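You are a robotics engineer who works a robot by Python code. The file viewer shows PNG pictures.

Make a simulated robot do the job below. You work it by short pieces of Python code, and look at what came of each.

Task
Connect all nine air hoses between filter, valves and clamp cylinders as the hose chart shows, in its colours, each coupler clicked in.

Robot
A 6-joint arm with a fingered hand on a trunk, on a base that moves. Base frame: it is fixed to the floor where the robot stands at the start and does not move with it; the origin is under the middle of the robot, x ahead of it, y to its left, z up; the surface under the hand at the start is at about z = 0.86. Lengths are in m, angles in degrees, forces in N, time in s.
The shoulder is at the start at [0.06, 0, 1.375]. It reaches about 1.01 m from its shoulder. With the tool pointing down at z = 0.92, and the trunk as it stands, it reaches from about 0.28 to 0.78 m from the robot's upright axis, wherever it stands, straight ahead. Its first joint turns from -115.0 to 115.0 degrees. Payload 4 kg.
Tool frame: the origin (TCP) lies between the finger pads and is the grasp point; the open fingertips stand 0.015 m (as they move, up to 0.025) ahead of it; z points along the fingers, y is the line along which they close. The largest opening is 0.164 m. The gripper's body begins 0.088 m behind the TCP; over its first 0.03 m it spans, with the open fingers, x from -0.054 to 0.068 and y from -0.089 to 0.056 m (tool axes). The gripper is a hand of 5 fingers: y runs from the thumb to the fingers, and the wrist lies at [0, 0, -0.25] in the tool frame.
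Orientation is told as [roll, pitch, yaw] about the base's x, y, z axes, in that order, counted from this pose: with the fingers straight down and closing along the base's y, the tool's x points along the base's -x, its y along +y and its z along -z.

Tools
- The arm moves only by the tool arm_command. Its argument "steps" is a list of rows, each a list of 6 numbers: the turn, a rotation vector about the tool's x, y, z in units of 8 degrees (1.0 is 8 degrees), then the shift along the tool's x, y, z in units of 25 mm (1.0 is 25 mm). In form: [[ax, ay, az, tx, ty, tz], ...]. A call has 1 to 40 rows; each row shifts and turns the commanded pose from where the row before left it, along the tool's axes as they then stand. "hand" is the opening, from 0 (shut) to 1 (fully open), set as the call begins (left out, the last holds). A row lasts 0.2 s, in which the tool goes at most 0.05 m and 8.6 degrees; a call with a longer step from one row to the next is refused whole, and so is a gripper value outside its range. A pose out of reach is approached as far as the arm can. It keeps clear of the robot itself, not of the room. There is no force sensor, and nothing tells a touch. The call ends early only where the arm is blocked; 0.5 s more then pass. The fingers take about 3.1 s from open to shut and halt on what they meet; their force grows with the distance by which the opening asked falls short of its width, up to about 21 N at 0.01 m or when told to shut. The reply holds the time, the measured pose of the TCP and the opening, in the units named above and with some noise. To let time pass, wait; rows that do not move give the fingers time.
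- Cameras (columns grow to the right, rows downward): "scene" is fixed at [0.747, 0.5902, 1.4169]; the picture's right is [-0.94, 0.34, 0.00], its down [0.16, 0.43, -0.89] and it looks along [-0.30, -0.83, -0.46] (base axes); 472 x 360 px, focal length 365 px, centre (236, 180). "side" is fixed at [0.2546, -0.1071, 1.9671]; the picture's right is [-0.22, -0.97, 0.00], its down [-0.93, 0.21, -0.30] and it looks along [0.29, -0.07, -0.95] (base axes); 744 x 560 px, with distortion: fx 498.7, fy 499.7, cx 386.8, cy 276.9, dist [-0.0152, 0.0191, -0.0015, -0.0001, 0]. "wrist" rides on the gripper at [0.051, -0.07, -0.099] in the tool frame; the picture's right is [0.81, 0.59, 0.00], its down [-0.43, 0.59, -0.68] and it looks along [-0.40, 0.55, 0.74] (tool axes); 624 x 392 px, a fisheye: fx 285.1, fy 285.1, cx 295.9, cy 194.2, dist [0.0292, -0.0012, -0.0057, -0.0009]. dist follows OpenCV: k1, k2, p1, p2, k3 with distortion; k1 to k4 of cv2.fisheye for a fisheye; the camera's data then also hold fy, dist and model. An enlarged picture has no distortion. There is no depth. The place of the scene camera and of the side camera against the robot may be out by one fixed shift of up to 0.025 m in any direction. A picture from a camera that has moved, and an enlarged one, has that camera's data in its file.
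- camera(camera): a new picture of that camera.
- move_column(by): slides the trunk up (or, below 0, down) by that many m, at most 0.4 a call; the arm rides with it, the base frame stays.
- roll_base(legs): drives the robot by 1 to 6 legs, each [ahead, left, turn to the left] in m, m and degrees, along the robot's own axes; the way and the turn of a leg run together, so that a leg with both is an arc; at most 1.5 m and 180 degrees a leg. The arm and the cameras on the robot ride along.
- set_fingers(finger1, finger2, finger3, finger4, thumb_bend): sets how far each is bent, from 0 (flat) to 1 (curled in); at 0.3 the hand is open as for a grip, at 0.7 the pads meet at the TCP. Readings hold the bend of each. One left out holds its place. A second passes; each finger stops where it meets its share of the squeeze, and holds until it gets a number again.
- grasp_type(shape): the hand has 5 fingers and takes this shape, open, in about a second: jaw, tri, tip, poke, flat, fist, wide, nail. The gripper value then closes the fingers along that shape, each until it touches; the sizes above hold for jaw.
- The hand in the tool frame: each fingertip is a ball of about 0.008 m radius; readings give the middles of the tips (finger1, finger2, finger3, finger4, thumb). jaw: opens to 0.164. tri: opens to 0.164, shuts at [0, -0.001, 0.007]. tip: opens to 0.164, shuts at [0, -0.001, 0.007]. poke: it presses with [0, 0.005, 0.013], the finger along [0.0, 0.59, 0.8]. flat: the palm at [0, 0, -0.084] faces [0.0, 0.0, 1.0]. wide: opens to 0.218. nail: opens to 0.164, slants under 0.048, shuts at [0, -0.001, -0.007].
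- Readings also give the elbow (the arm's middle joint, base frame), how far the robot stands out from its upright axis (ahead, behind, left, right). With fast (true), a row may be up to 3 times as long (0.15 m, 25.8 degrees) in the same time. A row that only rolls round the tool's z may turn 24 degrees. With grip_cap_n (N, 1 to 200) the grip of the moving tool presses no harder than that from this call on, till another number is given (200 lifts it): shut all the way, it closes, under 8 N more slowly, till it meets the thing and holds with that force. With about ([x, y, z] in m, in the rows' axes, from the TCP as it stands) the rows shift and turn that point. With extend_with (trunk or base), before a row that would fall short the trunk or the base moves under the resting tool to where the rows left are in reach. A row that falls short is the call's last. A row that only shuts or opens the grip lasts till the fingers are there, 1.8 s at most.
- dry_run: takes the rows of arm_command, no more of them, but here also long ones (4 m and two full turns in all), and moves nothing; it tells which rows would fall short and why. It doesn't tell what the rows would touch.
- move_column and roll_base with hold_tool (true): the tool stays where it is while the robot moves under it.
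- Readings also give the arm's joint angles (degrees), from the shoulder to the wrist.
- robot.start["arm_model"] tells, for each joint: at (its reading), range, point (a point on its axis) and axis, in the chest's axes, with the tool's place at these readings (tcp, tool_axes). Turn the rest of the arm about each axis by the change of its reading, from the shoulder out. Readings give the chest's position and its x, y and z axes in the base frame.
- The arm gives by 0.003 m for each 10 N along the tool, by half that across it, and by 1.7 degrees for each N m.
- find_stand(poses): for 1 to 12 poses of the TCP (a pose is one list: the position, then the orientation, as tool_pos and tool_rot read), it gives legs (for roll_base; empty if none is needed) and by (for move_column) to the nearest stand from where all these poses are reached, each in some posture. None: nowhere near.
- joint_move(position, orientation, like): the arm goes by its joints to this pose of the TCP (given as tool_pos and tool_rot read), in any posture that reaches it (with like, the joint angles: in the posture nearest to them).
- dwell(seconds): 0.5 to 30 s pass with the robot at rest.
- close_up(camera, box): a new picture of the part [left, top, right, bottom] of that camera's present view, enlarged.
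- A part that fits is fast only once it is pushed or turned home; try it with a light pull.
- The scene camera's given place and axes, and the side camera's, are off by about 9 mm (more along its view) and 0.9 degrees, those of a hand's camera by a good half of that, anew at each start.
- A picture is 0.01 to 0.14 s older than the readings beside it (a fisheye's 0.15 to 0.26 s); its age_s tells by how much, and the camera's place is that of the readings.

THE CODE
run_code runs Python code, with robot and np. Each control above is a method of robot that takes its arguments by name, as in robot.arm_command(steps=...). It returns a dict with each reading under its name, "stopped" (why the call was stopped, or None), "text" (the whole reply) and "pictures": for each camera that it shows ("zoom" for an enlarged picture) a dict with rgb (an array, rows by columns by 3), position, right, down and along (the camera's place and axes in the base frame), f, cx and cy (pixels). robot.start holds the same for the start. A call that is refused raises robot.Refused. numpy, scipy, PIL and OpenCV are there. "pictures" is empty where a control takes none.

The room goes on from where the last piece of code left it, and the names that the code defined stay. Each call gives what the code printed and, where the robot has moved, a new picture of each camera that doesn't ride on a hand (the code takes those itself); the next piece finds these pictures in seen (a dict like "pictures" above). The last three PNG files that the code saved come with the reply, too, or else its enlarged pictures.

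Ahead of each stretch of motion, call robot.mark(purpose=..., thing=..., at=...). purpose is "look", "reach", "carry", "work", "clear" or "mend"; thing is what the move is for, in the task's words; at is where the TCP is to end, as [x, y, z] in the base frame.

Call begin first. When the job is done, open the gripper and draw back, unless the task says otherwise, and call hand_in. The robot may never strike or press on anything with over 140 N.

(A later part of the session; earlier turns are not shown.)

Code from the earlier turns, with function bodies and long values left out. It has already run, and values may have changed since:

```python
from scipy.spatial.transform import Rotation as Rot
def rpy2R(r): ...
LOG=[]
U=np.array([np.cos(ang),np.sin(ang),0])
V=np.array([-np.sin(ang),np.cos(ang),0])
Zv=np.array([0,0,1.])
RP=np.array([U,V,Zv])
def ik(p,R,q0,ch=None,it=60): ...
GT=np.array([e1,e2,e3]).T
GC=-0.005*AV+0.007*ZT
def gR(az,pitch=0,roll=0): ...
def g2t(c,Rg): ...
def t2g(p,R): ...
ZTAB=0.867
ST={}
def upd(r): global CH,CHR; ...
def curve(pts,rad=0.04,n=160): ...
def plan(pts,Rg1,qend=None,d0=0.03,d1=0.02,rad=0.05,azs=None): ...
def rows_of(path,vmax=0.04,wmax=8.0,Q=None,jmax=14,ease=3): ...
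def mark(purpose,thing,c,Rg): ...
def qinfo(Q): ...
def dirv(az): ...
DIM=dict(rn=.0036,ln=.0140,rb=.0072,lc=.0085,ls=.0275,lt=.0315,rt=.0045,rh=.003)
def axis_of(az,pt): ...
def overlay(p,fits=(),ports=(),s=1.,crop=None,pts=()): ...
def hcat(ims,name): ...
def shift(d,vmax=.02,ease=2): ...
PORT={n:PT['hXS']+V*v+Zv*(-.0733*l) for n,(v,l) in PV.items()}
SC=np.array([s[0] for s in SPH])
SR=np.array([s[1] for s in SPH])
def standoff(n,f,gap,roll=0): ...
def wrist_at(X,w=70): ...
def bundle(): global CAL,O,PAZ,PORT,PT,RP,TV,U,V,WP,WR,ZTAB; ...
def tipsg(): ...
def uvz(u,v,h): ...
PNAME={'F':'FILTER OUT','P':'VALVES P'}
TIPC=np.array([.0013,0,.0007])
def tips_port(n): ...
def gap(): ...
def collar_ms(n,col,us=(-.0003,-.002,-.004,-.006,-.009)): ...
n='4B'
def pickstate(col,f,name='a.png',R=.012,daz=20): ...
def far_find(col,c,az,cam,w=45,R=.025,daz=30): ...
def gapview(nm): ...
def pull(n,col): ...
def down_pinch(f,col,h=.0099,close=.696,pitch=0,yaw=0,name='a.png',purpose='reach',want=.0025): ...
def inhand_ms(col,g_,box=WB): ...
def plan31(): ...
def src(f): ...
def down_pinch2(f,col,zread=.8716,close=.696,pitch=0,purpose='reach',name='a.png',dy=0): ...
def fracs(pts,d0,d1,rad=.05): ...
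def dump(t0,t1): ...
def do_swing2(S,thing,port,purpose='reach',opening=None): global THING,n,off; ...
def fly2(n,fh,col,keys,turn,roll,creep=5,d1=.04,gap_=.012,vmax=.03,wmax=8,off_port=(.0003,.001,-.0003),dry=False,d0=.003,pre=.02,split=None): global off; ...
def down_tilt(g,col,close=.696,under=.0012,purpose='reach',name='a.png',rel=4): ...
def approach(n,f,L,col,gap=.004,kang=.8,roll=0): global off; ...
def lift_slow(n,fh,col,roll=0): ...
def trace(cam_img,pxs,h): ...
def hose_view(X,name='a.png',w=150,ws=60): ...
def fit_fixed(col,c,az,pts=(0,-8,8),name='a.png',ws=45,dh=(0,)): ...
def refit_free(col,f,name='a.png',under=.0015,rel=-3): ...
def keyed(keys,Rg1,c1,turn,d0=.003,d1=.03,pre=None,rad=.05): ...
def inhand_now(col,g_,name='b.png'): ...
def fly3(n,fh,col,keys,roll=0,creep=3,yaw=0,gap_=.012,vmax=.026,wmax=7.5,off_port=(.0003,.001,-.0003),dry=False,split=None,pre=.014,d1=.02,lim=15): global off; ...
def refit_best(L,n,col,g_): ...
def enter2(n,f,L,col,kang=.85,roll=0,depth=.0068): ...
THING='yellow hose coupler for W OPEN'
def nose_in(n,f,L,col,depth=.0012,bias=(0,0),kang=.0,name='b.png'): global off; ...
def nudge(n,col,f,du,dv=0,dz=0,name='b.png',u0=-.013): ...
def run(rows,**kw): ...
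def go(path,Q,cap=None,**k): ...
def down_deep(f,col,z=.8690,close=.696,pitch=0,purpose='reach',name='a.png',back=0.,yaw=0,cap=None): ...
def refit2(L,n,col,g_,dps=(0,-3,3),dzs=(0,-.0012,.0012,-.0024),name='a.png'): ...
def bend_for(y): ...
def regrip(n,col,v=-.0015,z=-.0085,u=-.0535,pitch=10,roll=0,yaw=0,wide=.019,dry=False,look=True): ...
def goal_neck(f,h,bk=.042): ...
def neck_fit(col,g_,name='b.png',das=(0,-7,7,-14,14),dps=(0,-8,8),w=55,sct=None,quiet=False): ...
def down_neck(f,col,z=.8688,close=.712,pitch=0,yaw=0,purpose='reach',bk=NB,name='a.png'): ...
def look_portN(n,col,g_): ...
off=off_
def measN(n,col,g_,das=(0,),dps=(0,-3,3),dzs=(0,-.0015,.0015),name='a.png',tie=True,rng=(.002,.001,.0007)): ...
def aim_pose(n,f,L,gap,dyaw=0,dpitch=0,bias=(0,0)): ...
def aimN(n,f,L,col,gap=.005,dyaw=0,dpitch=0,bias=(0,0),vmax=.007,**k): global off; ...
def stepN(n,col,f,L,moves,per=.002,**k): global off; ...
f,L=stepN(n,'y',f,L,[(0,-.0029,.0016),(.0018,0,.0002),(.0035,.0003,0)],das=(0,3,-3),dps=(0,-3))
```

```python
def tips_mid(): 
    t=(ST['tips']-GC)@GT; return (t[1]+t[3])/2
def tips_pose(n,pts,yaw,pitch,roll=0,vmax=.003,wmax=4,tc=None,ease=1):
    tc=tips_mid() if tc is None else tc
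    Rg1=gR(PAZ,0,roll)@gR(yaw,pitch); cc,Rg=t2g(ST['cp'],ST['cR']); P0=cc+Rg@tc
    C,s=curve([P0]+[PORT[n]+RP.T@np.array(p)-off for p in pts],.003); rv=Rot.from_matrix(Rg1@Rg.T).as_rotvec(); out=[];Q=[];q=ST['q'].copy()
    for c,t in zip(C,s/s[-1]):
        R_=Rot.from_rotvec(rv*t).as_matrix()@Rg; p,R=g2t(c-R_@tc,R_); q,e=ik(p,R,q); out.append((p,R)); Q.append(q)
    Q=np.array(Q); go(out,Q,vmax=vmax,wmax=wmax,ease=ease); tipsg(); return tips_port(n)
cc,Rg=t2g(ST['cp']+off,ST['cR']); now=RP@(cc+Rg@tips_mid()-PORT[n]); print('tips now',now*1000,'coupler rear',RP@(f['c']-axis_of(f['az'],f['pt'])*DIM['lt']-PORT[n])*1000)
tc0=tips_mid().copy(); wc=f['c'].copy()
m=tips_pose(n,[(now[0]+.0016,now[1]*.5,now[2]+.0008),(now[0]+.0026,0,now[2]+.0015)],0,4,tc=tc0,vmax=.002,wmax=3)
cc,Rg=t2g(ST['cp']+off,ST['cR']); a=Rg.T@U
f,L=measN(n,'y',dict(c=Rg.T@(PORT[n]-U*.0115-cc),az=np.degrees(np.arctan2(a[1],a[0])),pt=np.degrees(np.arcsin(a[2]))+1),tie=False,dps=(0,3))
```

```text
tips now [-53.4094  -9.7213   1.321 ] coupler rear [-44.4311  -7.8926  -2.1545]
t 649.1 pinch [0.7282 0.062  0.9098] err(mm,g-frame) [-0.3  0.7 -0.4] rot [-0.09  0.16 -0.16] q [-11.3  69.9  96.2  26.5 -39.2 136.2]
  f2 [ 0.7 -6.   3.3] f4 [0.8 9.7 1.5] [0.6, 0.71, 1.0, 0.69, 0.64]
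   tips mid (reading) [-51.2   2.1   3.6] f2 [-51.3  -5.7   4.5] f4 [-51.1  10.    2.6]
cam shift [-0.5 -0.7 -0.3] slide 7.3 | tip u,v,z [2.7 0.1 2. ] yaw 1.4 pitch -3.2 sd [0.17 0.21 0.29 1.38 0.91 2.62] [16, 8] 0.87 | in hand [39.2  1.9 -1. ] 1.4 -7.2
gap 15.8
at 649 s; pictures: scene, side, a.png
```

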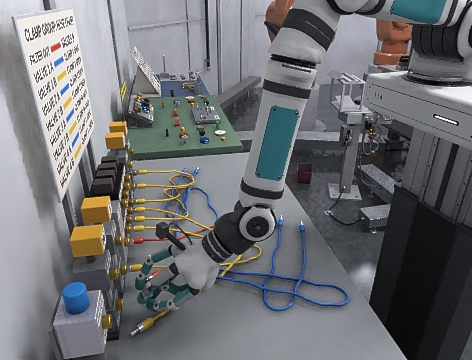

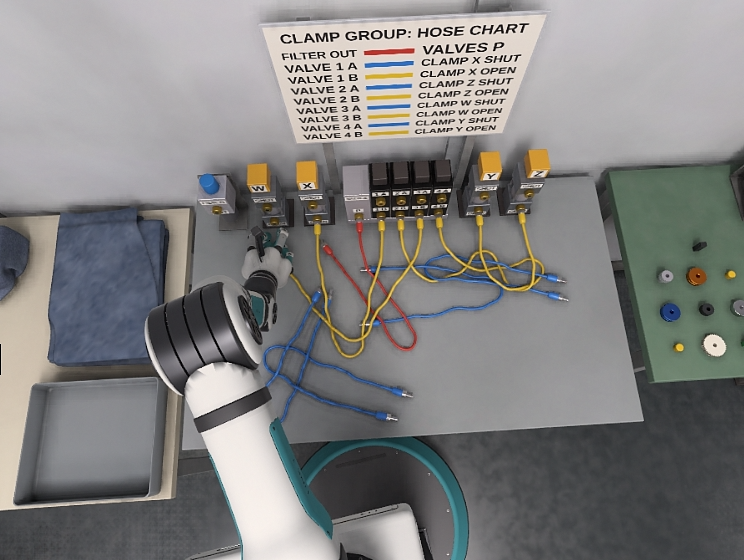

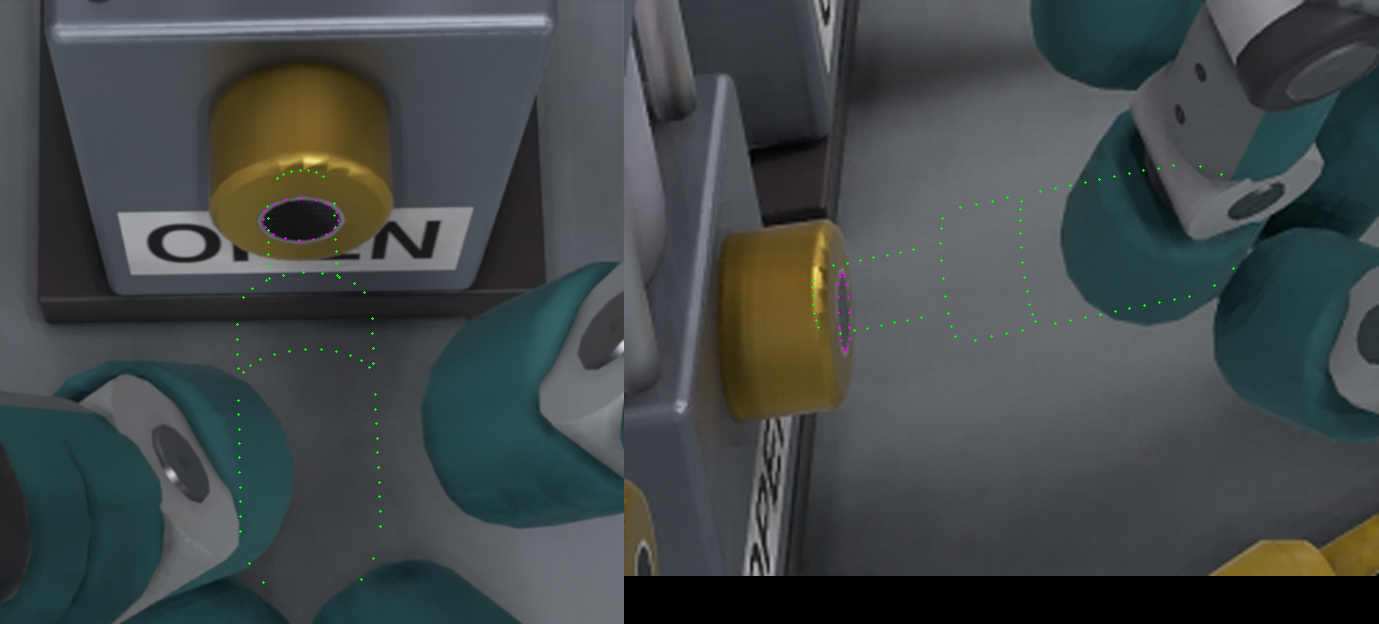

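```python
print(len(LOG),LOG[-1].keys())
names=['XO','P','1B','2B','4B','YO','ZO','3B','WO']
for r in LOG:
    if 'fingertips' not in r: continue
    p=np.array(r['tool_pos']); R=rpy2R(r['tool_rot']); c,Rg=t2g(p,R); T=np.array(r['fingertips'])
    for nm in names:
        d=RP@(c-PORT[nm])
        if abs(d[1])<.012 and abs(d[2])<.014 and -.058<d[0]<-.015 and r['bend'][1]>.66:
            e=Rot.from_matrix(gR(PAZ).T@Rg).as_euler('ZYX',degrees=True)*[1,-1,1]
            if e[1]<5: continue
            W=(T@R.T+p-PORT[nm])@RP.T*1000; g=(T-GC)@GT*1000
            print(nm,'%.1f'%r['clock'],'hand',np.round(d*1000,1),np.round(e).astype(int),'f2',np.round(W[1],1),'f4',np.round(W[3],1),'defl(port)',np.round(RP@Rg@((g[1]+g[3])/2-TIPC*1000),1),r['bend'][1],r['bend'][3])
```

```text
337 dict_keys(['stopped', 'clock', 'tool_pos', 'tool_rot', 'gripper_width', 'shape', 'bend', 'fingertips', 'joint angles', 'elbow', "joints allow a turn about the tool's z of", 'trunk travel left (down, up)', 'robot x, y, heading', 'stands out', 'chest position', 'chest axes'])
XO 78.0 hand [-46.8   2.3  -2.6] [ 0 24  0] f2 [-45.9  -7.7  -1.4] f4 [-45.7  11.7  -1.6] defl(port) [ 0.  -0.3 -0.1] 0.68 0.68
XO 78.5 hand [-46.4   2.3  -2.6] [ 0 24  0] f2 [-45.5  -7.8  -1.4] f4 [-45.3  11.7  -1.6] defl(port) [ 0.  -0.3 -0.1] 0.68 0.68
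XO 79.5 hand [-43.3   0.6  -4.4] [ 0 24  0] f2 [-42.   -9.   -2.6] f4 [-42.5  10.2  -3.4] defl(port) [ 0.1 -0.   0.2] 0.69 0.68
XO 80.2 hand [-41.4   1.2  -3.7] [ 0 24  0] f2 [-41.1  -7.2  -2.7] f4 [-40.6  10.8  -2.8] defl(port) [-0.4  0.5 -0.2] 0.69 0.68
XO 81.1 hand [-40.9   1.2  -4.1] [ 0 24  0] f2 [-40.6  -7.3  -3.2] f4 [-40.   12.   -3.8] defl(port) [-0.3  1.2 -0.5] 0.69 0.68
XO 82.2 hand [-35.   -0.7  -2.5] [ 0 24  0] f2 [-33.7 -11.4  -0.6] f4 [-34.7   7.2  -2.1] defl(port) [-0.  -1.4  0. ] 0.67 0.69
XO 83.0 hand [-34.2   0.5  -2.3] [ 0 23  0] f2 [-32.5 -10.1   0.2] f4 [-33.5   7.9  -1.7] defl(port) [ 0.2 -1.5  0.4] 0.68 0.69
XO 83.8 hand [-31.6   1.1  -4.6] [ 0 23  0] f2 [-30.5  -8.6  -4.3] f4 [-30.8  11.   -4.9] defl(port) [ 0.1  0.1 -1.1] 0.68 0.68
XO 84.4 hand [-32.1   0.2  -5.2] [ 0 23  0] f2 [-30.9  -9.4  -3.8] f4 [-30.5  10.3  -3.7] defl(port) [0.5 0.3 0.2] 0.69 0.68
XO 86.0 hand [-41.2   1.1  -0.2] [ 0 24  0] f2 [-39.3  -8.3   0.9] f4 [-39.5  11.2   1.3] defl(port) [0.8 0.3 0.1] 0.68 0.68
P 116.3 hand [-53.5  -3.  -11.5] [-4 22 22] f2 [-51.4 -11.8 -12.8] f4 [-52.5   6.1  -6.2] defl(port) [0.6 0.5 0.9] 0.68 0.68
P 119.6 hand [-41.5   2.7  -2.8] [-4 22 22] f2 [-38.1  -7.5  -3.9] f4 [-41.8  10.5   1.9] defl(port) [ 0.6 -0.9  0.7] 0.68 0.69
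P 121.1 hand [-35.9   2.8  -2.6] [-4 22 22] f2 [-32.5  -7.3  -3.7] f4 [-35.1  10.3   1.3] defl(port) [ 1.1 -1.1  0.3] 0.68 0.69
P 122.9 hand [-41.3   2.5  -0.9] [-4 22 22] f2 [-38.3  -8.1  -3.1] f4 [-40.8  10.1   3.9] defl(port) [ 0.8 -1.2  0.2] 0.67 0.69
1B 191.6 hand [-55.6   5.9  -7.2] [-2 22  5] f2 [-54.2  -3.7  -6.7] f4 [-53.2  16.9  -4.1] defl(port) [1.  0.7 0.7] 0.68 0.68
1B 194.2 hand [-40.6   0.3  -5.5] [-2 21  6] f2 [-40.5  -5.9  -3.5] f4 [-37.6  13.   -3.6] defl(port) [0.6 3.4 0.8] 0.7 0.66
1B 195.5 hand [-28.7   2.8  -5.6] [-2 21  6] f2 [-31.   -1.5 -10.3] f4 [-28.5  12.4  -4.1] defl(port) [-2.   2.7 -2.8] 0.7 0.69
1B 197.2 hand [-44.1  -1.4  -4.1] [-2 22  6] f2 [-43.1 -12.2  -1.6] f4 [-43.5   8.3  -2.5] defl(port) [-0.1 -0.4  0.9] 0.69 0.68
1B 200.4 hand [-46.7   0.2  -2.1] [-2 22  5] f2 [-46.  -9.  -1.] f4 [-45.3  10.6  -0.6] defl(port) [0.1 0.7 0.2] 0.69 0.68
1B 202.1 hand [-38.   -0.8  -0.5] [-2 21  6] f2 [-36.5  -9.3   0.8] f4 [-36.6   9.6   1.1] defl(port) [0.5 1.1 0.3] 0.69 0.68
1B 203.6 hand [-36.6   0.2  -0.4] [-2 21  6] f2 [-36.   -7.8   1.9] f4 [-35.   10.1   2.1] defl(port) [0.1 1.  1.2] 0.7 0.68
1B 205.1 hand [-45.7   0.5  -0.1] [-2 22  5] f2 [-43.5  -9.3   0.5] f4 [-43.9  11.4   2.5] defl(port) [1.  0.6 0.5] 0.68 0.67
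2B 238.2 hand [-54.3   0.5  -7.5] [-3 22  9] f2 [-52.6  -9.9  -7.8] f4 [-52.2   8.7  -4.8] defl(port) [ 1.  -0.9  0. ] 0.68 0.69
2B 240.5 hand [-37.2   0.3   0.2] [-3 21  9] f2 [-35.8  -9.4   0.2] f4 [-36.6   8.7   4.4] defl(port) [ 0.  -0.5  1. ] 0.68 0.69
2B 241.7 hand [-36.6   1.6  -1.1] [-3 21  9] f2 [-34.8  -8.6  -0.5] f4 [-35.5   8.    2.9] defl(port) [ 0.5 -1.8  1.2] 0.68 0.7
2B 243.3 hand [-43.1   1.4  -0.8] [-3 22  9] f2 [-41.5  -7.9  -1.7] f4 [-41.6  11.5   2.6] defl(port) [0.6 0.5 0.1] 0.68 0.68
4B 266.6 hand [-52.4   0.5  -7.9] [ 0 22  0] f2 [-51.1  -9.9  -7.1] f4 [-51.2  10.6  -7.4] defl(port) [ 0.3 -0.2 -0.4] 0.68 0.68
4B 268.9 hand [-39.9   0.3  -0.4] [ 0 22  0] f2 [-39.8  -8.8   0.3] f4 [-39.   10.6   1.6] defl(port) [-0.5  0.6  0.2] 0.69 0.69
4B 271.0 hand [-36.2   0.   -2.5] [ 0 21  0] f2 [-34.7  -7.8  -0.9] f4 [-34.4  10.   -0.9] defl(port) [0.8 1.1 0.4] 0.69 0.68
4B 272.8 hand [-43.9   0.1  -1.4] [ 0 22  0] f2 [-42.3  -9.1   0.2] f4 [-41.7  10.6  -0.5] defl(port) [0.9 0.6 0.2] 0.68 0.68
YO 296.8 hand [-52.2   5.7  -6.6] [ 0 22  0] f2 [-51.5  -3.9  -4.9] f4 [-51.8  16.8  -4.7] defl(port) [-0.4  0.7  0.7] 0.68 0.68
YO 299.1 hand [-38.5  -0.7  -2.6] [ 0 22  0] f2 [-36.8  -9.9   0.6] f4 [-37.2   8.8   0.5] defl(port) [0.6 0.2 2. ] 0.69 0.69
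YO 300.0 hand [-34.6  -0.8  -0.6] [ 0 22  0] f2 [-35.3  -9.1  -0.2] f4 [-34.6   9.   -0.4] defl(port) [-1.3  0.7 -0.9] 0.69 0.69
YO 301.4 hand [-43.9   0.6  -2. ] [ 0 22  0] f2 [-43.   -8.8   0.2] f4 [-42.1  11.9  -0.7] defl(port) [0.4 1.  0.6] 0.68 0.67
ZO 382.7 hand [-52.   -5.8  -6.9] [ 3 22 -8] f2 [-50.6 -16.1  -5. ] f4 [-51.7   4.1  -6.7] defl(port) [-0.  -0.4 -0. ] 0.68 0.68
ZO 385.0 hand [-40.4   0.6  -0.6] [ 2 21 -7] f2 [-38.6 -10.9   3.4] f4 [-39.6   8.    0.6] defl(port) [ 0.4 -2.2  1.4] 0.68 0.7
ZO 388.5 hand [-43.   -0.2  -1.4] [ 3 22 -8] f2 [-41.7  -6.6   9.7] f4 [-41.6   8.9   0.2] defl(port) [0.5 1.2 5.2] 0.71 0.69
ZO 389.4 hand [-43.   -0.2  -1.7] [ 3 22 -7] f2 [-43.6 -13.6   1.2] f4 [-43.2  14.4  -3. ] defl(port) [-1.3  0.5 -0.4] 0.67 0.66
ZO 390.9 hand [-42.3  -1.1  -1.1] [ 3 22 -8] f2 [-40.6 -11.2   1. ] f4 [-40.4   8.4  -1.3] defl(port) [ 0.8 -0.5 -0.2] 0.68 0.68
ZO 392.0 hand [-37.2  -2.5  -1.5] [ 2 21 -8] f2 [-35.6 -12.7   0.5] f4 [-36.8   5.5  -1.4] defl(port) [ 0.  -1.2 -0. ] 0.68 0.69
ZO 393.1 hand [-35.8   0.3  -1.8] [ 2 21 -7] f2 [-34.8  -8.9   3.6] f4 [-35.    8.4   1.4] defl(port) [-0.  -0.7  3.1] 0.68 0.7
ZO 394.0 hand [-34.4  -0.3  -2. ] [ 2 21 -7] f2 [-32.8 -10.3   1.5] f4 [-34.6   8.7  -0.2] defl(port) [-0.3 -0.7  1.6] 0.69 0.7
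ZO 395.8 hand [-44.    0.5  -0.5] [ 3 22 -8] f2 [-41.8 -10.    3.5] f4 [-42.3   9.6  -0.4] defl(port) [ 0.9 -0.9  0.9] 0.67 0.69
3B 545.5 hand [-51.8   6.2  -6.5] [ 1 22 -2] f2 [-50.3  -4.9  -4.4] f4 [-50.4  15.1  -4.3] defl(port) [ 0.5 -1.2  1. ] 0.68 0.69
3B 547.8 hand [-37.6   1.1  -2.2] [ 1 21 -2] f2 [-36.4  -8.    1. ] f4 [-34.7  10.9   0.6] defl(port) [1.1 0.3 1.8] 0.69 0.69
3B 548.7 hand [-35.3  -1.   -1.6] [ 1 21 -2] f2 [-34.6  -9.1   0.2] f4 [-34.1   9.   -1.2] defl(port) [0. 1. 0.] 0.69 0.68
3B 550.4 hand [-44.2  -0.4  -1. ] [ 1 22 -2] f2 [-43.3  -9.9   1.1] f4 [-42.1  11.    1.8] defl(port) [0.6 0.9 1.4] 0.69 0.67
WO 612.9 hand [-51.9  -5.5 -12.4] [ 3 22  0] f2 [-51.  -13.1 -10.1] f4 [-52.2   2.3 -10. ] defl(port) [-0.6  0.   1.2] 0.7 0.7
WO 615.3 hand [-30.5   0.6   0.5] [ 3 22  0] f2 [-28.4  -7.4   3.4] f4 [-30.6   8.8   3.2] defl(port) [0.1 0.  1.6] 0.7 0.7
WO 632.5 hand [-52.   -0.4  -8.1] [ 0 10  0] f2 [-50.1  -7.8  -5.6] f4 [-51.1   9.5  -7.3] defl(port) [0.2 1.2 0.8] 0.7 0.68
at 649 s; pictures: none, as the robot has not moved
```

```python
G=(SC-GC)@GT; print(len(G)); print(np.round(np.c_[G*1000,SR*1000],1))
for pt in (-15,-10,-5,0,3,6,9,12,16,22):
    X=G@gR(0,pt).T; far=np.linalg.norm(G,axis=1)>.02
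    lo=(X[:,2]-SR); fw=X[:,0]+SR; i=np.argmin(np.where(far,lo,9)); j=np.argmax(fw)
    print(pt,'lowest non-tip %.1f'%(lo[i]*1000),np.round(X[i]*1000),'| foremost %.1f'%(fw[j]*1000),np.round(X[j]*1000),'| 2nd',np.round(np.sort(fw)[-4:]*1000))
```

```text
20
[[ -42.1  -26.5   93.7   12. ]
 [ -75.8  -42.8   56.3   12. ]
 [ -96.6   -0.    33.2   12. ]
 [ -75.8   42.8   56.3   12. ]
 [ -42.1   26.5   93.7   12. ]
 [   1.6  -35.3   70.6   11. ]
 [   1.6   35.3   70.6   11. ]
 [  18.   -28.8   43.9    9. ]
 [  18.    28.8   43.9    9. ]
 [  22.3  -20.6   24.8    9. ]
 [  22.3   20.6   24.8    9. ]
 [ -41.5  -52.3   21.2   10. ]
 [ -41.5   52.3   21.2   10. ]
 [  -1.6  -22.8   -1.8    8. ]
 [  -1.6   22.8   -1.8    8. ]
 [ -49.    -0.    15.8   10. ]
 [ -87.3   -0.    85.3   56. ]
 [-135.6   -0.   128.8   40. ]
 [-187.6   -0.   175.7   50. ]
 [ -29.4   -0.1  149.7   28. ]]
-15 lowest non-tip -9.3 [-2. 23. -1.] | foremost 38.4 [ 10.  -0. 152.] | 2nd [37. 38. 38. 38.]
-10 lowest non-tip -9.5 [-2. 23. -1.] | foremost 35.3 [ 26. -21.  21.] | 2nd [34. 34. 35. 35.]
-5 lowest non-tip -9.6 [-2. 23. -2.] | foremost 33.4 [24. 21. 23.] | 2nd [31. 31. 33. 33.]
0 lowest non-tip -9.8 [-2. 23. -2.] | foremost 31.3 [ 22. -21.  25.] | 2nd [27. 27. 31. 31.]
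3 lowest non-tip -9.9 [-2. 23. -2.] | foremost 30.0 [21. 21. 26.] | 2nd [25. 25. 30. 30.]
6 lowest non-tip -10.0 [-1. 23. -2.] | foremost 28.6 [ 20. -21.  27.] | 2nd [22. 22. 29. 29.]
9 lowest non-tip -10.0 [-1. 23. -2.] | foremost 27.1 [ 18. -21.  28.] | 2nd [20. 20. 27. 27.]
12 lowest non-tip -10.1 [-1. 23. -2.] | foremost 25.7 [17. 21. 29.] | 2nd [17. 17. 26. 26.]
16 lowest non-tip -10.2 [-1. 23. -2.] | foremost 23.6 [ 15. -21.  30.] | 2nd [14. 14. 24. 24.]
22 lowest non-tip -17.4 [-102.   -0.   -5.] | foremost 20.4 [11. 21. 31.] | 2nd [ 9.  9. 20. 20.]
at 649 s; pictures: none, as the robot has not moved
```

```python
f,im=far_find('y',uvz(-.03,.137,.0073),26,'scene'); hcat([im],'b.png')
NB=.0368
if f['n'][0]>35:
    off=np.array([.0005,.0003,0.])
    cg,Rg1=goal_neck(f,.022,NB); Rg1=Rg1@gR(0,4); mark('mend',THING,cg,Rg1)
    upd(robot.set_fingers(finger2=.672,finger4=.672,thumb_bend=.60))
    path,Q=plan([cg-off],Rg1,d0=0,d1=.002); qinfo(Q); go(path,Q,vmax=.012,wmax=8,ease=2); tipsg()
    f=pickstate('y',f)
```

```text
y collar uv [-0.0234  0.1302] az 24.4 [58] 1.0
q min [-11.  70.  92. -33. -40. 137.] max [  2.  75.  97.  26. -39. 153.] end [  2.  75.  92. -33. -40. 153.] ok True
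t 651.6 pinch [0.728  0.0713 0.8826] err(mm,g-frame) [ 0.8 -0.3 -0.4] rot [0.07 0.32 0.02] q [  1.4  74.3  91.7 -32.6 -39.5 153.6]
  f2 [ -0.3 -12.9   1.9] f4 [-0.6 13.   0.7] [0.6, 0.67, 1.0, 0.67, 0.6]
y collar uv [-0.0239  0.1282] az 24.7 [66] 0.94
pinch goal in hand frame [ 13.3  -1.4 -15. ] daz 0.3 | hand higher than thought: camera -2.3 reading -0.4
at 652 s; pictures: scene, side, b.png, a.png
```

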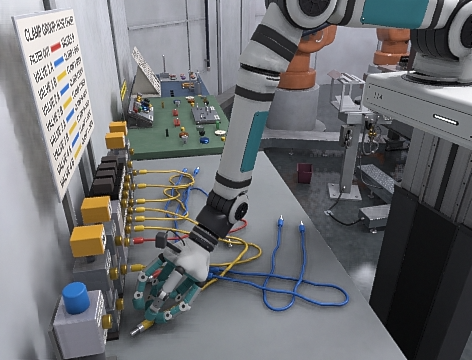

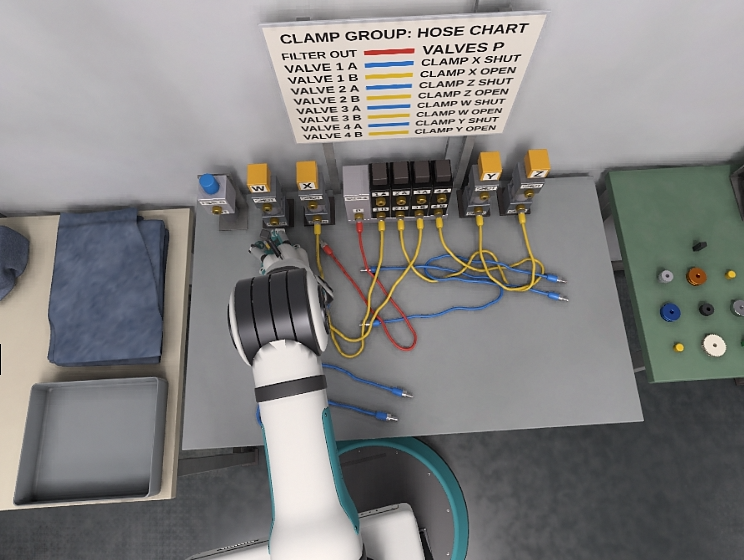

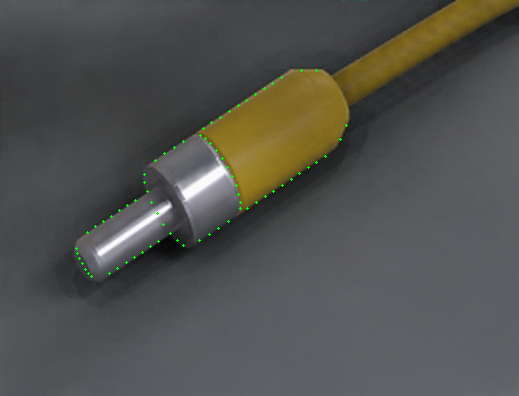

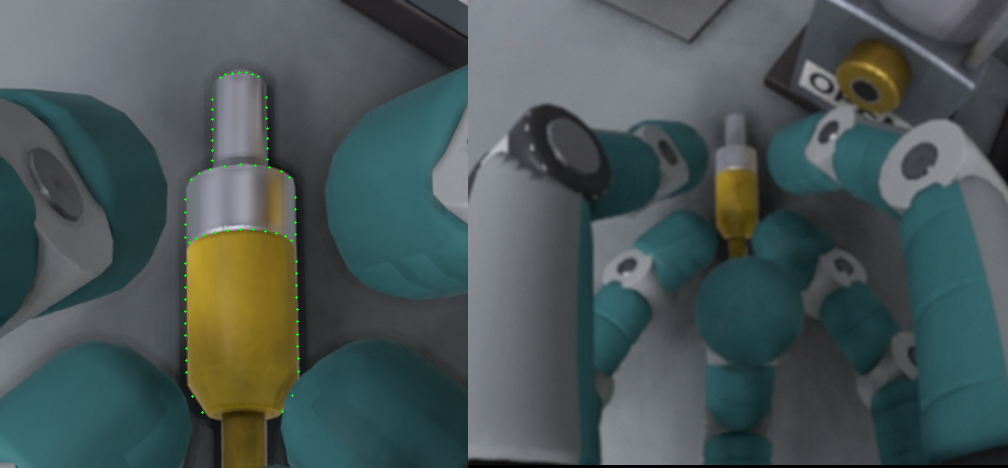

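```python
def down_neck1(f,col,z=.8685,pitch=4,yaw=0,purpose='reach',bk=.0365,name='a.png'):
    cg,Rg1=goal_neck(f,.008,bk); Rg1=Rg1@gR(yaw,pitch); mark(purpose,THING,cg,Rg1); t0=(ST['tips']-GC)@GT
    cr,_=t2g(ST['p'],ST['R']); cc,_=t2g(ST['cp'],ST['cR']); goal=cg-off; goal[2]=z-np.clip((cr-cc)[2]*.4,-.0008,.0005)
    path,Q=plan(([goal+Zv*.010] if cc[2]-goal[2]>.012 else [])+[goal],Rg1,d0=0,d1=.009,rad=.004); go(path,Q,vmax=.006,wmax=4)
    tipsg(); T=ST['tips']@ST['R'].T+ST['p']; print('  tips h',np.round((T[[1,3],2]-ZTAB)*1000,1)); a=Rg1.T@dirv(f['az'])
    return neck_fit(col,dict(c=a*bk-Zv*.001,az=np.degrees(np.arctan2(a[1],a[0])),pt=np.degrees(np.arcsin(a[2]))),name,das=(0,),dps=(0,))
WBN=(250,68,372,190)
fh=down_neck1(f,'y',purpose='mend')
```

```text
t 653.1 pinch [0.729  0.0697 0.8675] err(mm,g-frame) [ 2.1 -0.7 -1.3] rot [-0.26  0.08  0.09] q [  1.8  76.7  89.8 -32.9 -40.2 153. ]
  f2 [ -0.3 -12.9   1.9] f4 [-0.6 13.   0.7] [0.6, 0.67, 1.0, 0.67, 0.6]
  tips h [8.4 7.1]
in hand: collar [37.2  0.3 -4. ] yaw 0.1 pitch -3.5 | world pitch 0.5 | rear from tips [ 5.4  0.2 -3.3] [63, 55] 0.99 gap 26.0
at 653 s; pictures: scene, side, a.png
```

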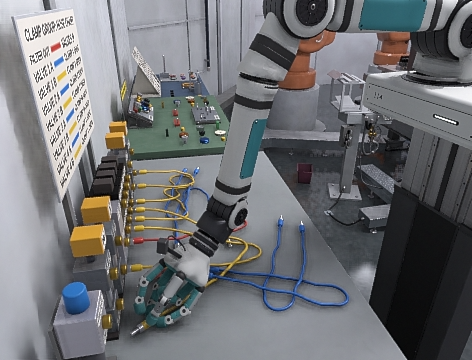

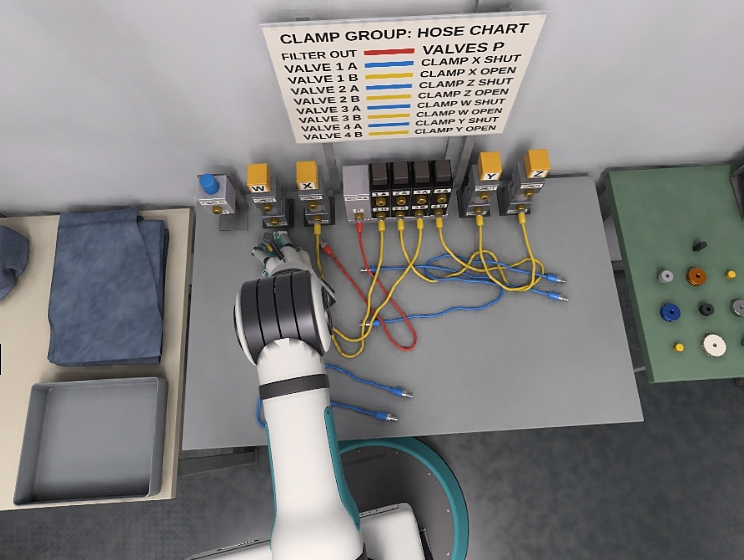

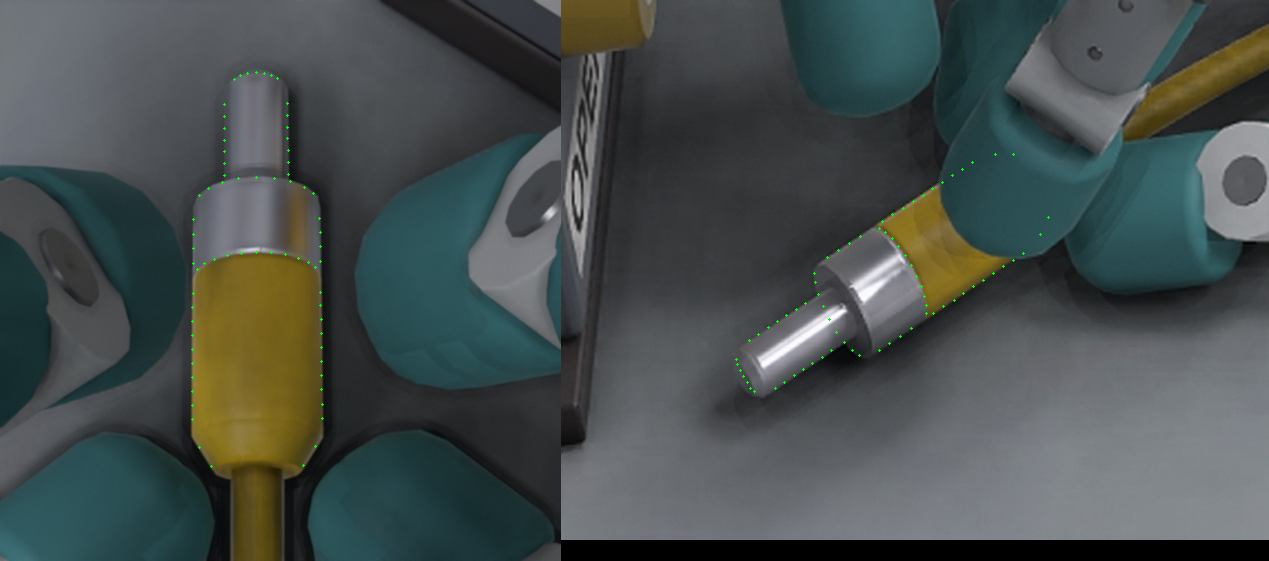

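```python
shift(dirv(f['az'])*.0010-Zv*.0009,vmax=.002,ease=1); tipsg()
upd(robot.set_fingers(finger2=.716,finger4=.716)); tipsg()
fh=neck_fit('y',fh,'a.png',das=(0,),dps=(0,))
```

```text
t 653.8 pinch [0.7287 0.0696 0.8673] err(mm,g-frame) [ 0.9 -0.6 -0.5] rot [-0.26  0.08  0.09] q [  1.7  76.8  89.5 -32.9 -40.1 153.1]
  f2 [ -0.1 -14.3   1.7] f4 [-0.1 13.8  2.3] [0.6, 0.67, 1.0, 0.67, 0.6]
  f2 [ 1.6 -6.9  2.7] f4 [ 0.4 10.   1.9] [0.6, 0.7, 1.0, 0.68, 0.6]
in hand: collar [38.8  1.2 -3.6] yaw -0.7 pitch -4.1 | world pitch -0.1 | rear from tips [ 5.5  0.  -3.6] [58, 49] 0.96 gap 16.9
at 655 s; pictures: scene, side, a.png
```

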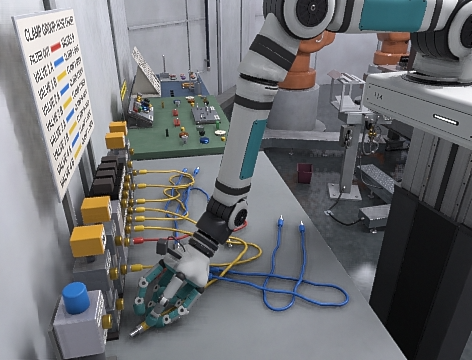

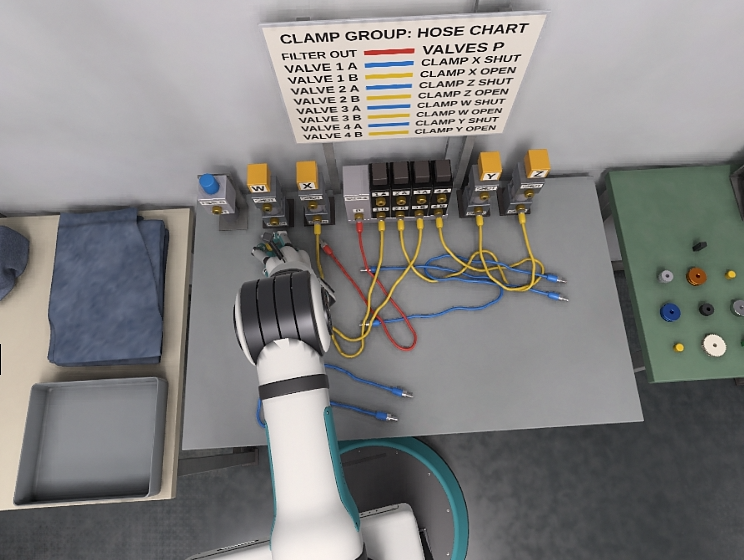

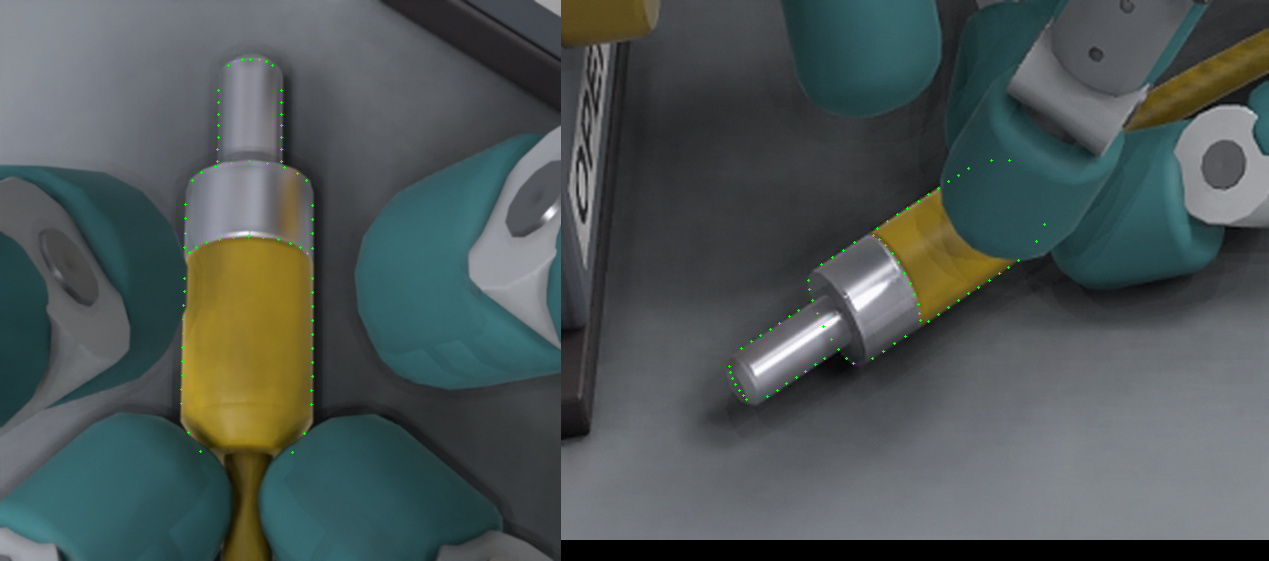

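```python
p,R=ST['cp'],ST['cR']; robot.mark(purpose='carry',thing=THING,at=[float(x) for x in g2t(PORT[n]-U*.062,gR(PAZ))[0]])
run(rows_of([(p,R),(p+Zv*.025,R)],vmax=.007,ease=2)); tipsg()
fh=neck_fit('y',fh,das=(0,),dps=(0,5,-5))
```

```text
t 656.8 pinch [0.7294 0.0677 0.8918] err(mm,g-frame) [ 0.7 -2.6 -1. ] rot [-0.26  0.08  0.09] q [  1.7  72.9  92.9 -33.2 -39.7 153.5]
  f2 [ 1.5 -9.7  1.6] f4 [1.1 9.9 0.5] [0.6, 0.69, 1.0, 0.68, 0.6]
in hand: collar [38.5 -0.8 -4.7] yaw -1.3 pitch -4.0 | world pitch 0.0 | rear from tips [ 4.9 -0.2 -3.5] [59, 46] 0.98 gap 19.7
at 657 s; pictures: scene, side, b.png
```

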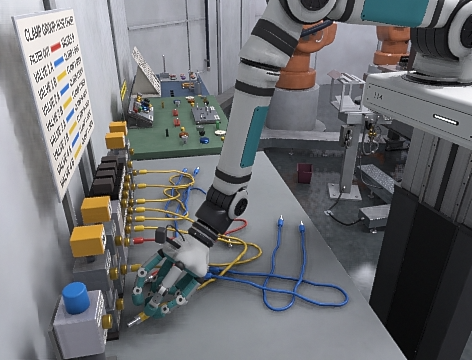

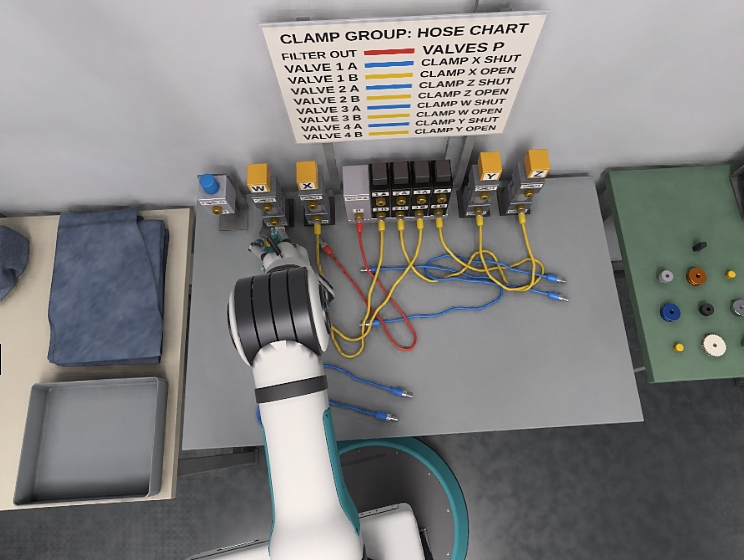

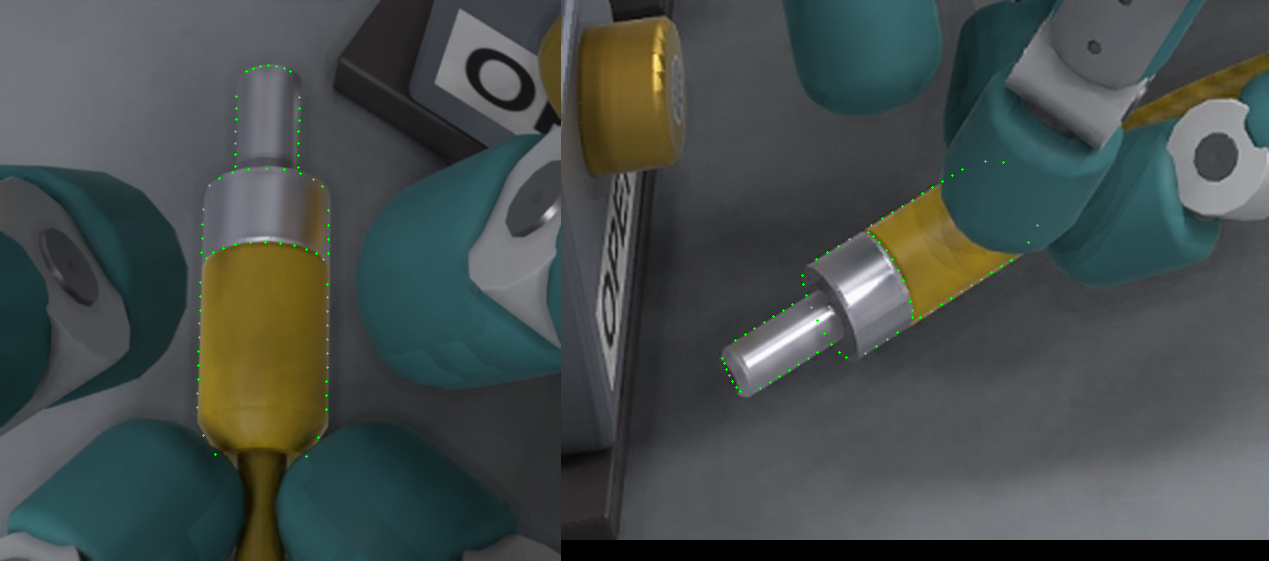

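```python
def crept(fh,da=0,dp=0,piv=.036):
    g=dict(az=fh['az']+da,pt=fh['pt']+dp); g['c']=fh['c']+(axis_of(g['az'],g['pt'])-axis_of(fh['az'],fh['pt']))*piv; return g
g_=crept(fh,4,3); g_['c']=g_['c']+Zv*.0008
off_=np.array([.0005,0,-.0005]); c1,Rg1=standoff(n,g_,.008,0); cc,Rg=t2g(ST['cp'],ST['cR'])
path,Q=plan([(cc+c1-off_)/2-U*.006+Zv*.003,c1-off_],Rg1,d0=0,d1=.001,rad=.01); qinfo(Q); mark('carry',THING,c1,Rg1)
go(path,Q,vmax=.012,wmax=5,ease=2); off=off_; tipsg()
f,L=measN(n,'y',g_,das=(0,5,-4,10),dps=(0,4),dzs=(0,),tie=False,rng=(.004,.002,.001,.0007))
```

```text
q min [-12.  69.  93. -33. -40. 134.] max [  2.  73.  98.  32. -36. 154.] end [-12.  69.  97.  32. -36. 134.] ok True
t 659.2 pinch [0.7188 0.0646 0.9086] err(mm,g-frame) [ 0.5  1.3 -2. ] rot [ 0.28  0.07 -0.16] q [-12.3  68.5  97.   31.9 -36.2 134.3]
  f2 [  2.1 -10.3   0.8] f4 [ 2.8  7.6 -0.7] [0.6, 0.68, 1.0, 0.68, 0.6]
cam shift [-0.6  0.7 -0.4] slide -0.1 | tip u,v,z [-7.2  4.9 -3.1] yaw 6.2 pitch -2.4 sd [0.05 0.04 0.07 0.13 0.22 0.55] [44, 45] 0.94 | in hand [39.9  4.3 -4.1] 8.9 -3.3
gap 18.0
at 659 s; pictures: scene, side, a.png
```

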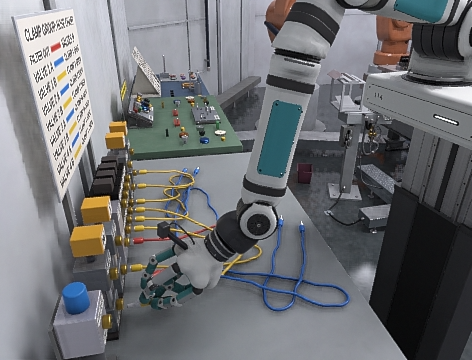

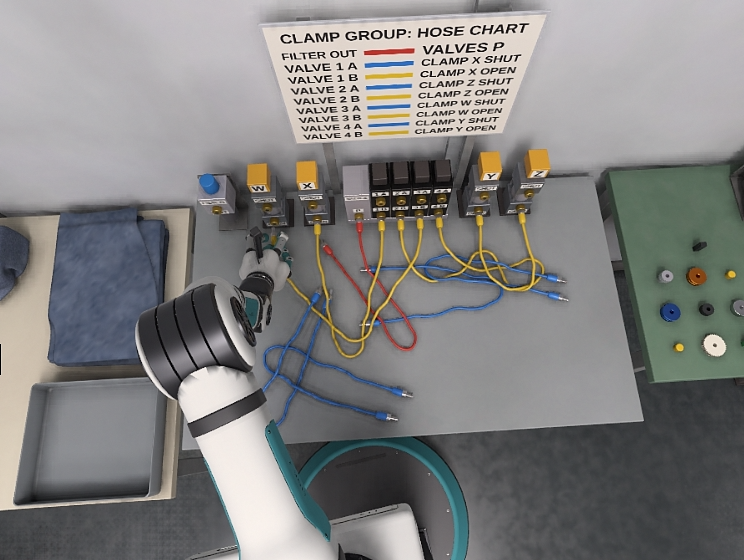

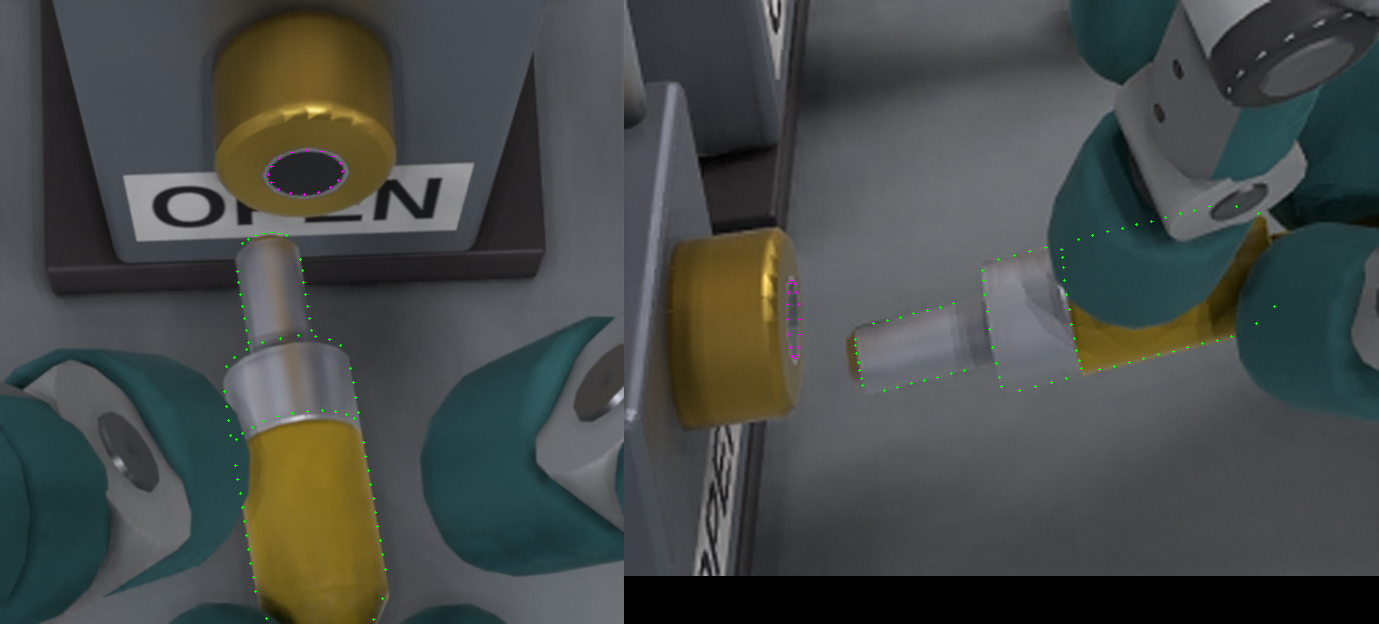

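```python
f,L=aimN(n,f,L,'y',gap=.003,dyaw=-5,dpitch=3,bias=(-.001,0),vmax=.004,das=(0,2),dps=(0,2),dzs=(0,.001))
```

```text
q min [-14.  69.  96.  32. -40. 133.] max [-12.  70.  97.  39. -36. 134.] end [-14.  70.  96.  39. -40. 133.] ok True
t 660.1 pinch [0.7235 0.0618 0.9101] err(mm,g-frame) [ 1.7  0.7 -0.9] rot [-0.18 -0.04  0.11] q [-14.1  70.2  95.2  39.2 -40.  132.6]
  f2 [  1.6 -11.8   0.7] f4 [ 2.8  7.6 -0.7] [0.6, 0.67, 1.0, 0.68, 0.6]
cam shift [ 0.3 -0.9  0.2] slide -0.2 | tip u,v,z [-2.4 -0.4 -0.8] yaw 3.5 pitch -0.2 sd [0.06 0.05 0.14 0.15 0.42 0.65] [39, 35] 0.94 | in hand [40.1  5.2 -4.9] 11.2 -4.1
gap 19.5
at 660 s; pictures: scene, side, a.png
```

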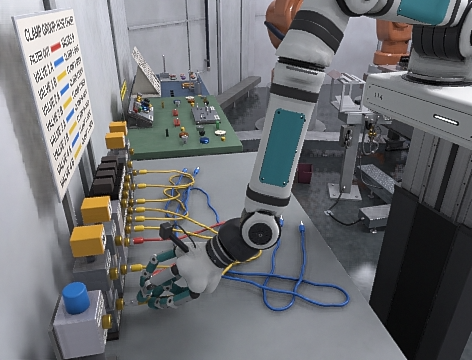

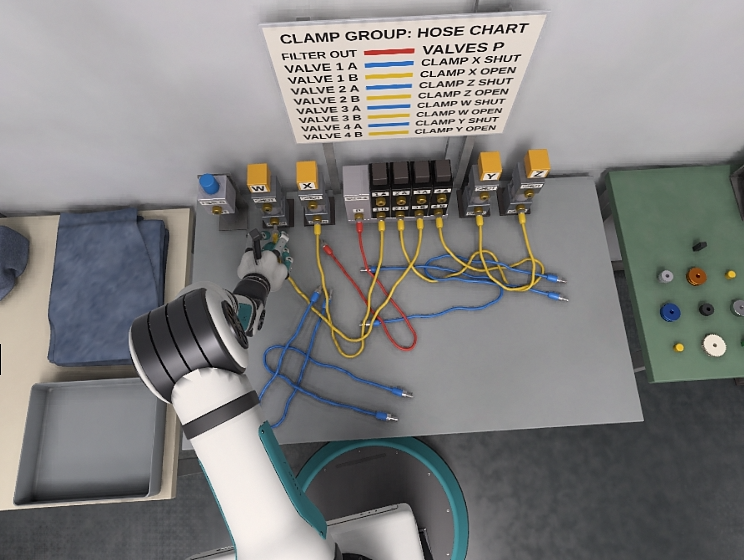

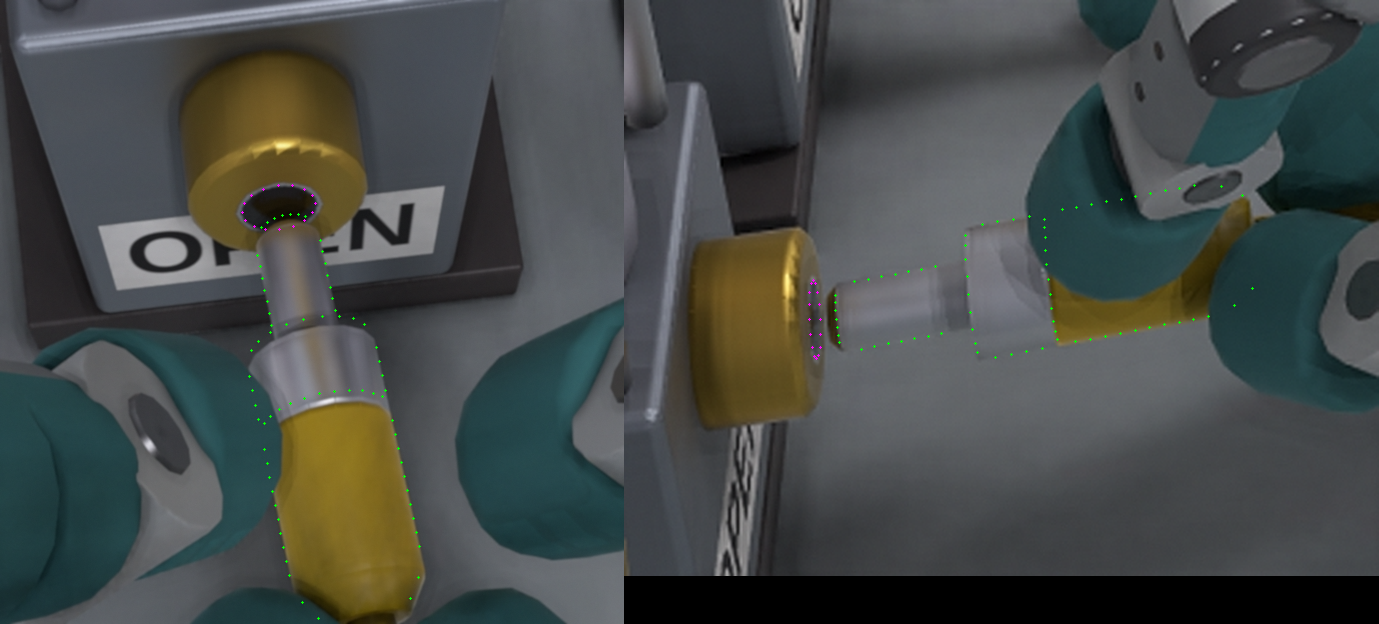

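```python
def lookN(n,col,us,name='a.png'):
    u,g,i0=collar_ms(n,col,us); hcat([i0,overlay(wrist_at(PORT[n]-U*.025,125),s=.8)],name); print('gap %.1f'%gap()); return u
def pushN(n,moves,per=.002):
    R=ST['cR']; rows=[]
    for m in moves:
        d=RP.T@np.array(m); k_=max(1,int(np.ceil(np.linalg.norm(d)/per-.2))); rows+=[[0.,0.,0.]+[float(x) for x in R.T@(d/k_)/.025]]*k_
    run(rows); tipsg(); return tips_port(n)
off=off+L['d']; L['d']=np.zeros(3)
m=pushN(n,[(.0012,0,.0007),(.003,0,0),(.005,.0015,-.0003)])
u=lookN(n,'y',(-.012,-.010,-.008,-.014))
```

```text
t 661.6 pinch [0.7318 0.0628 0.9096] err(mm,g-frame) [ 0.4  1.3 -1.6] rot [-0.05  0.12 -0.04] q [-14.   70.6  93.6  40.  -39.1 131.4]
  f2 [  0.9 -10.8   0.2] f4 [ 1.   7.1 -1. ] [0.6, 0.67, 1.0, 0.69, 0.6]
   tips mid (reading) [-47.7  -0.2   0.6] f2 [-49.   -9.1   1.1] f4 [-46.3   8.6   0. ]
   collar u -11.9 pitch -0.4 [15] give [ 0.7  1.3 -1.5]
gap 17.9
at 662 s; pictures: scene, side, a.png
```

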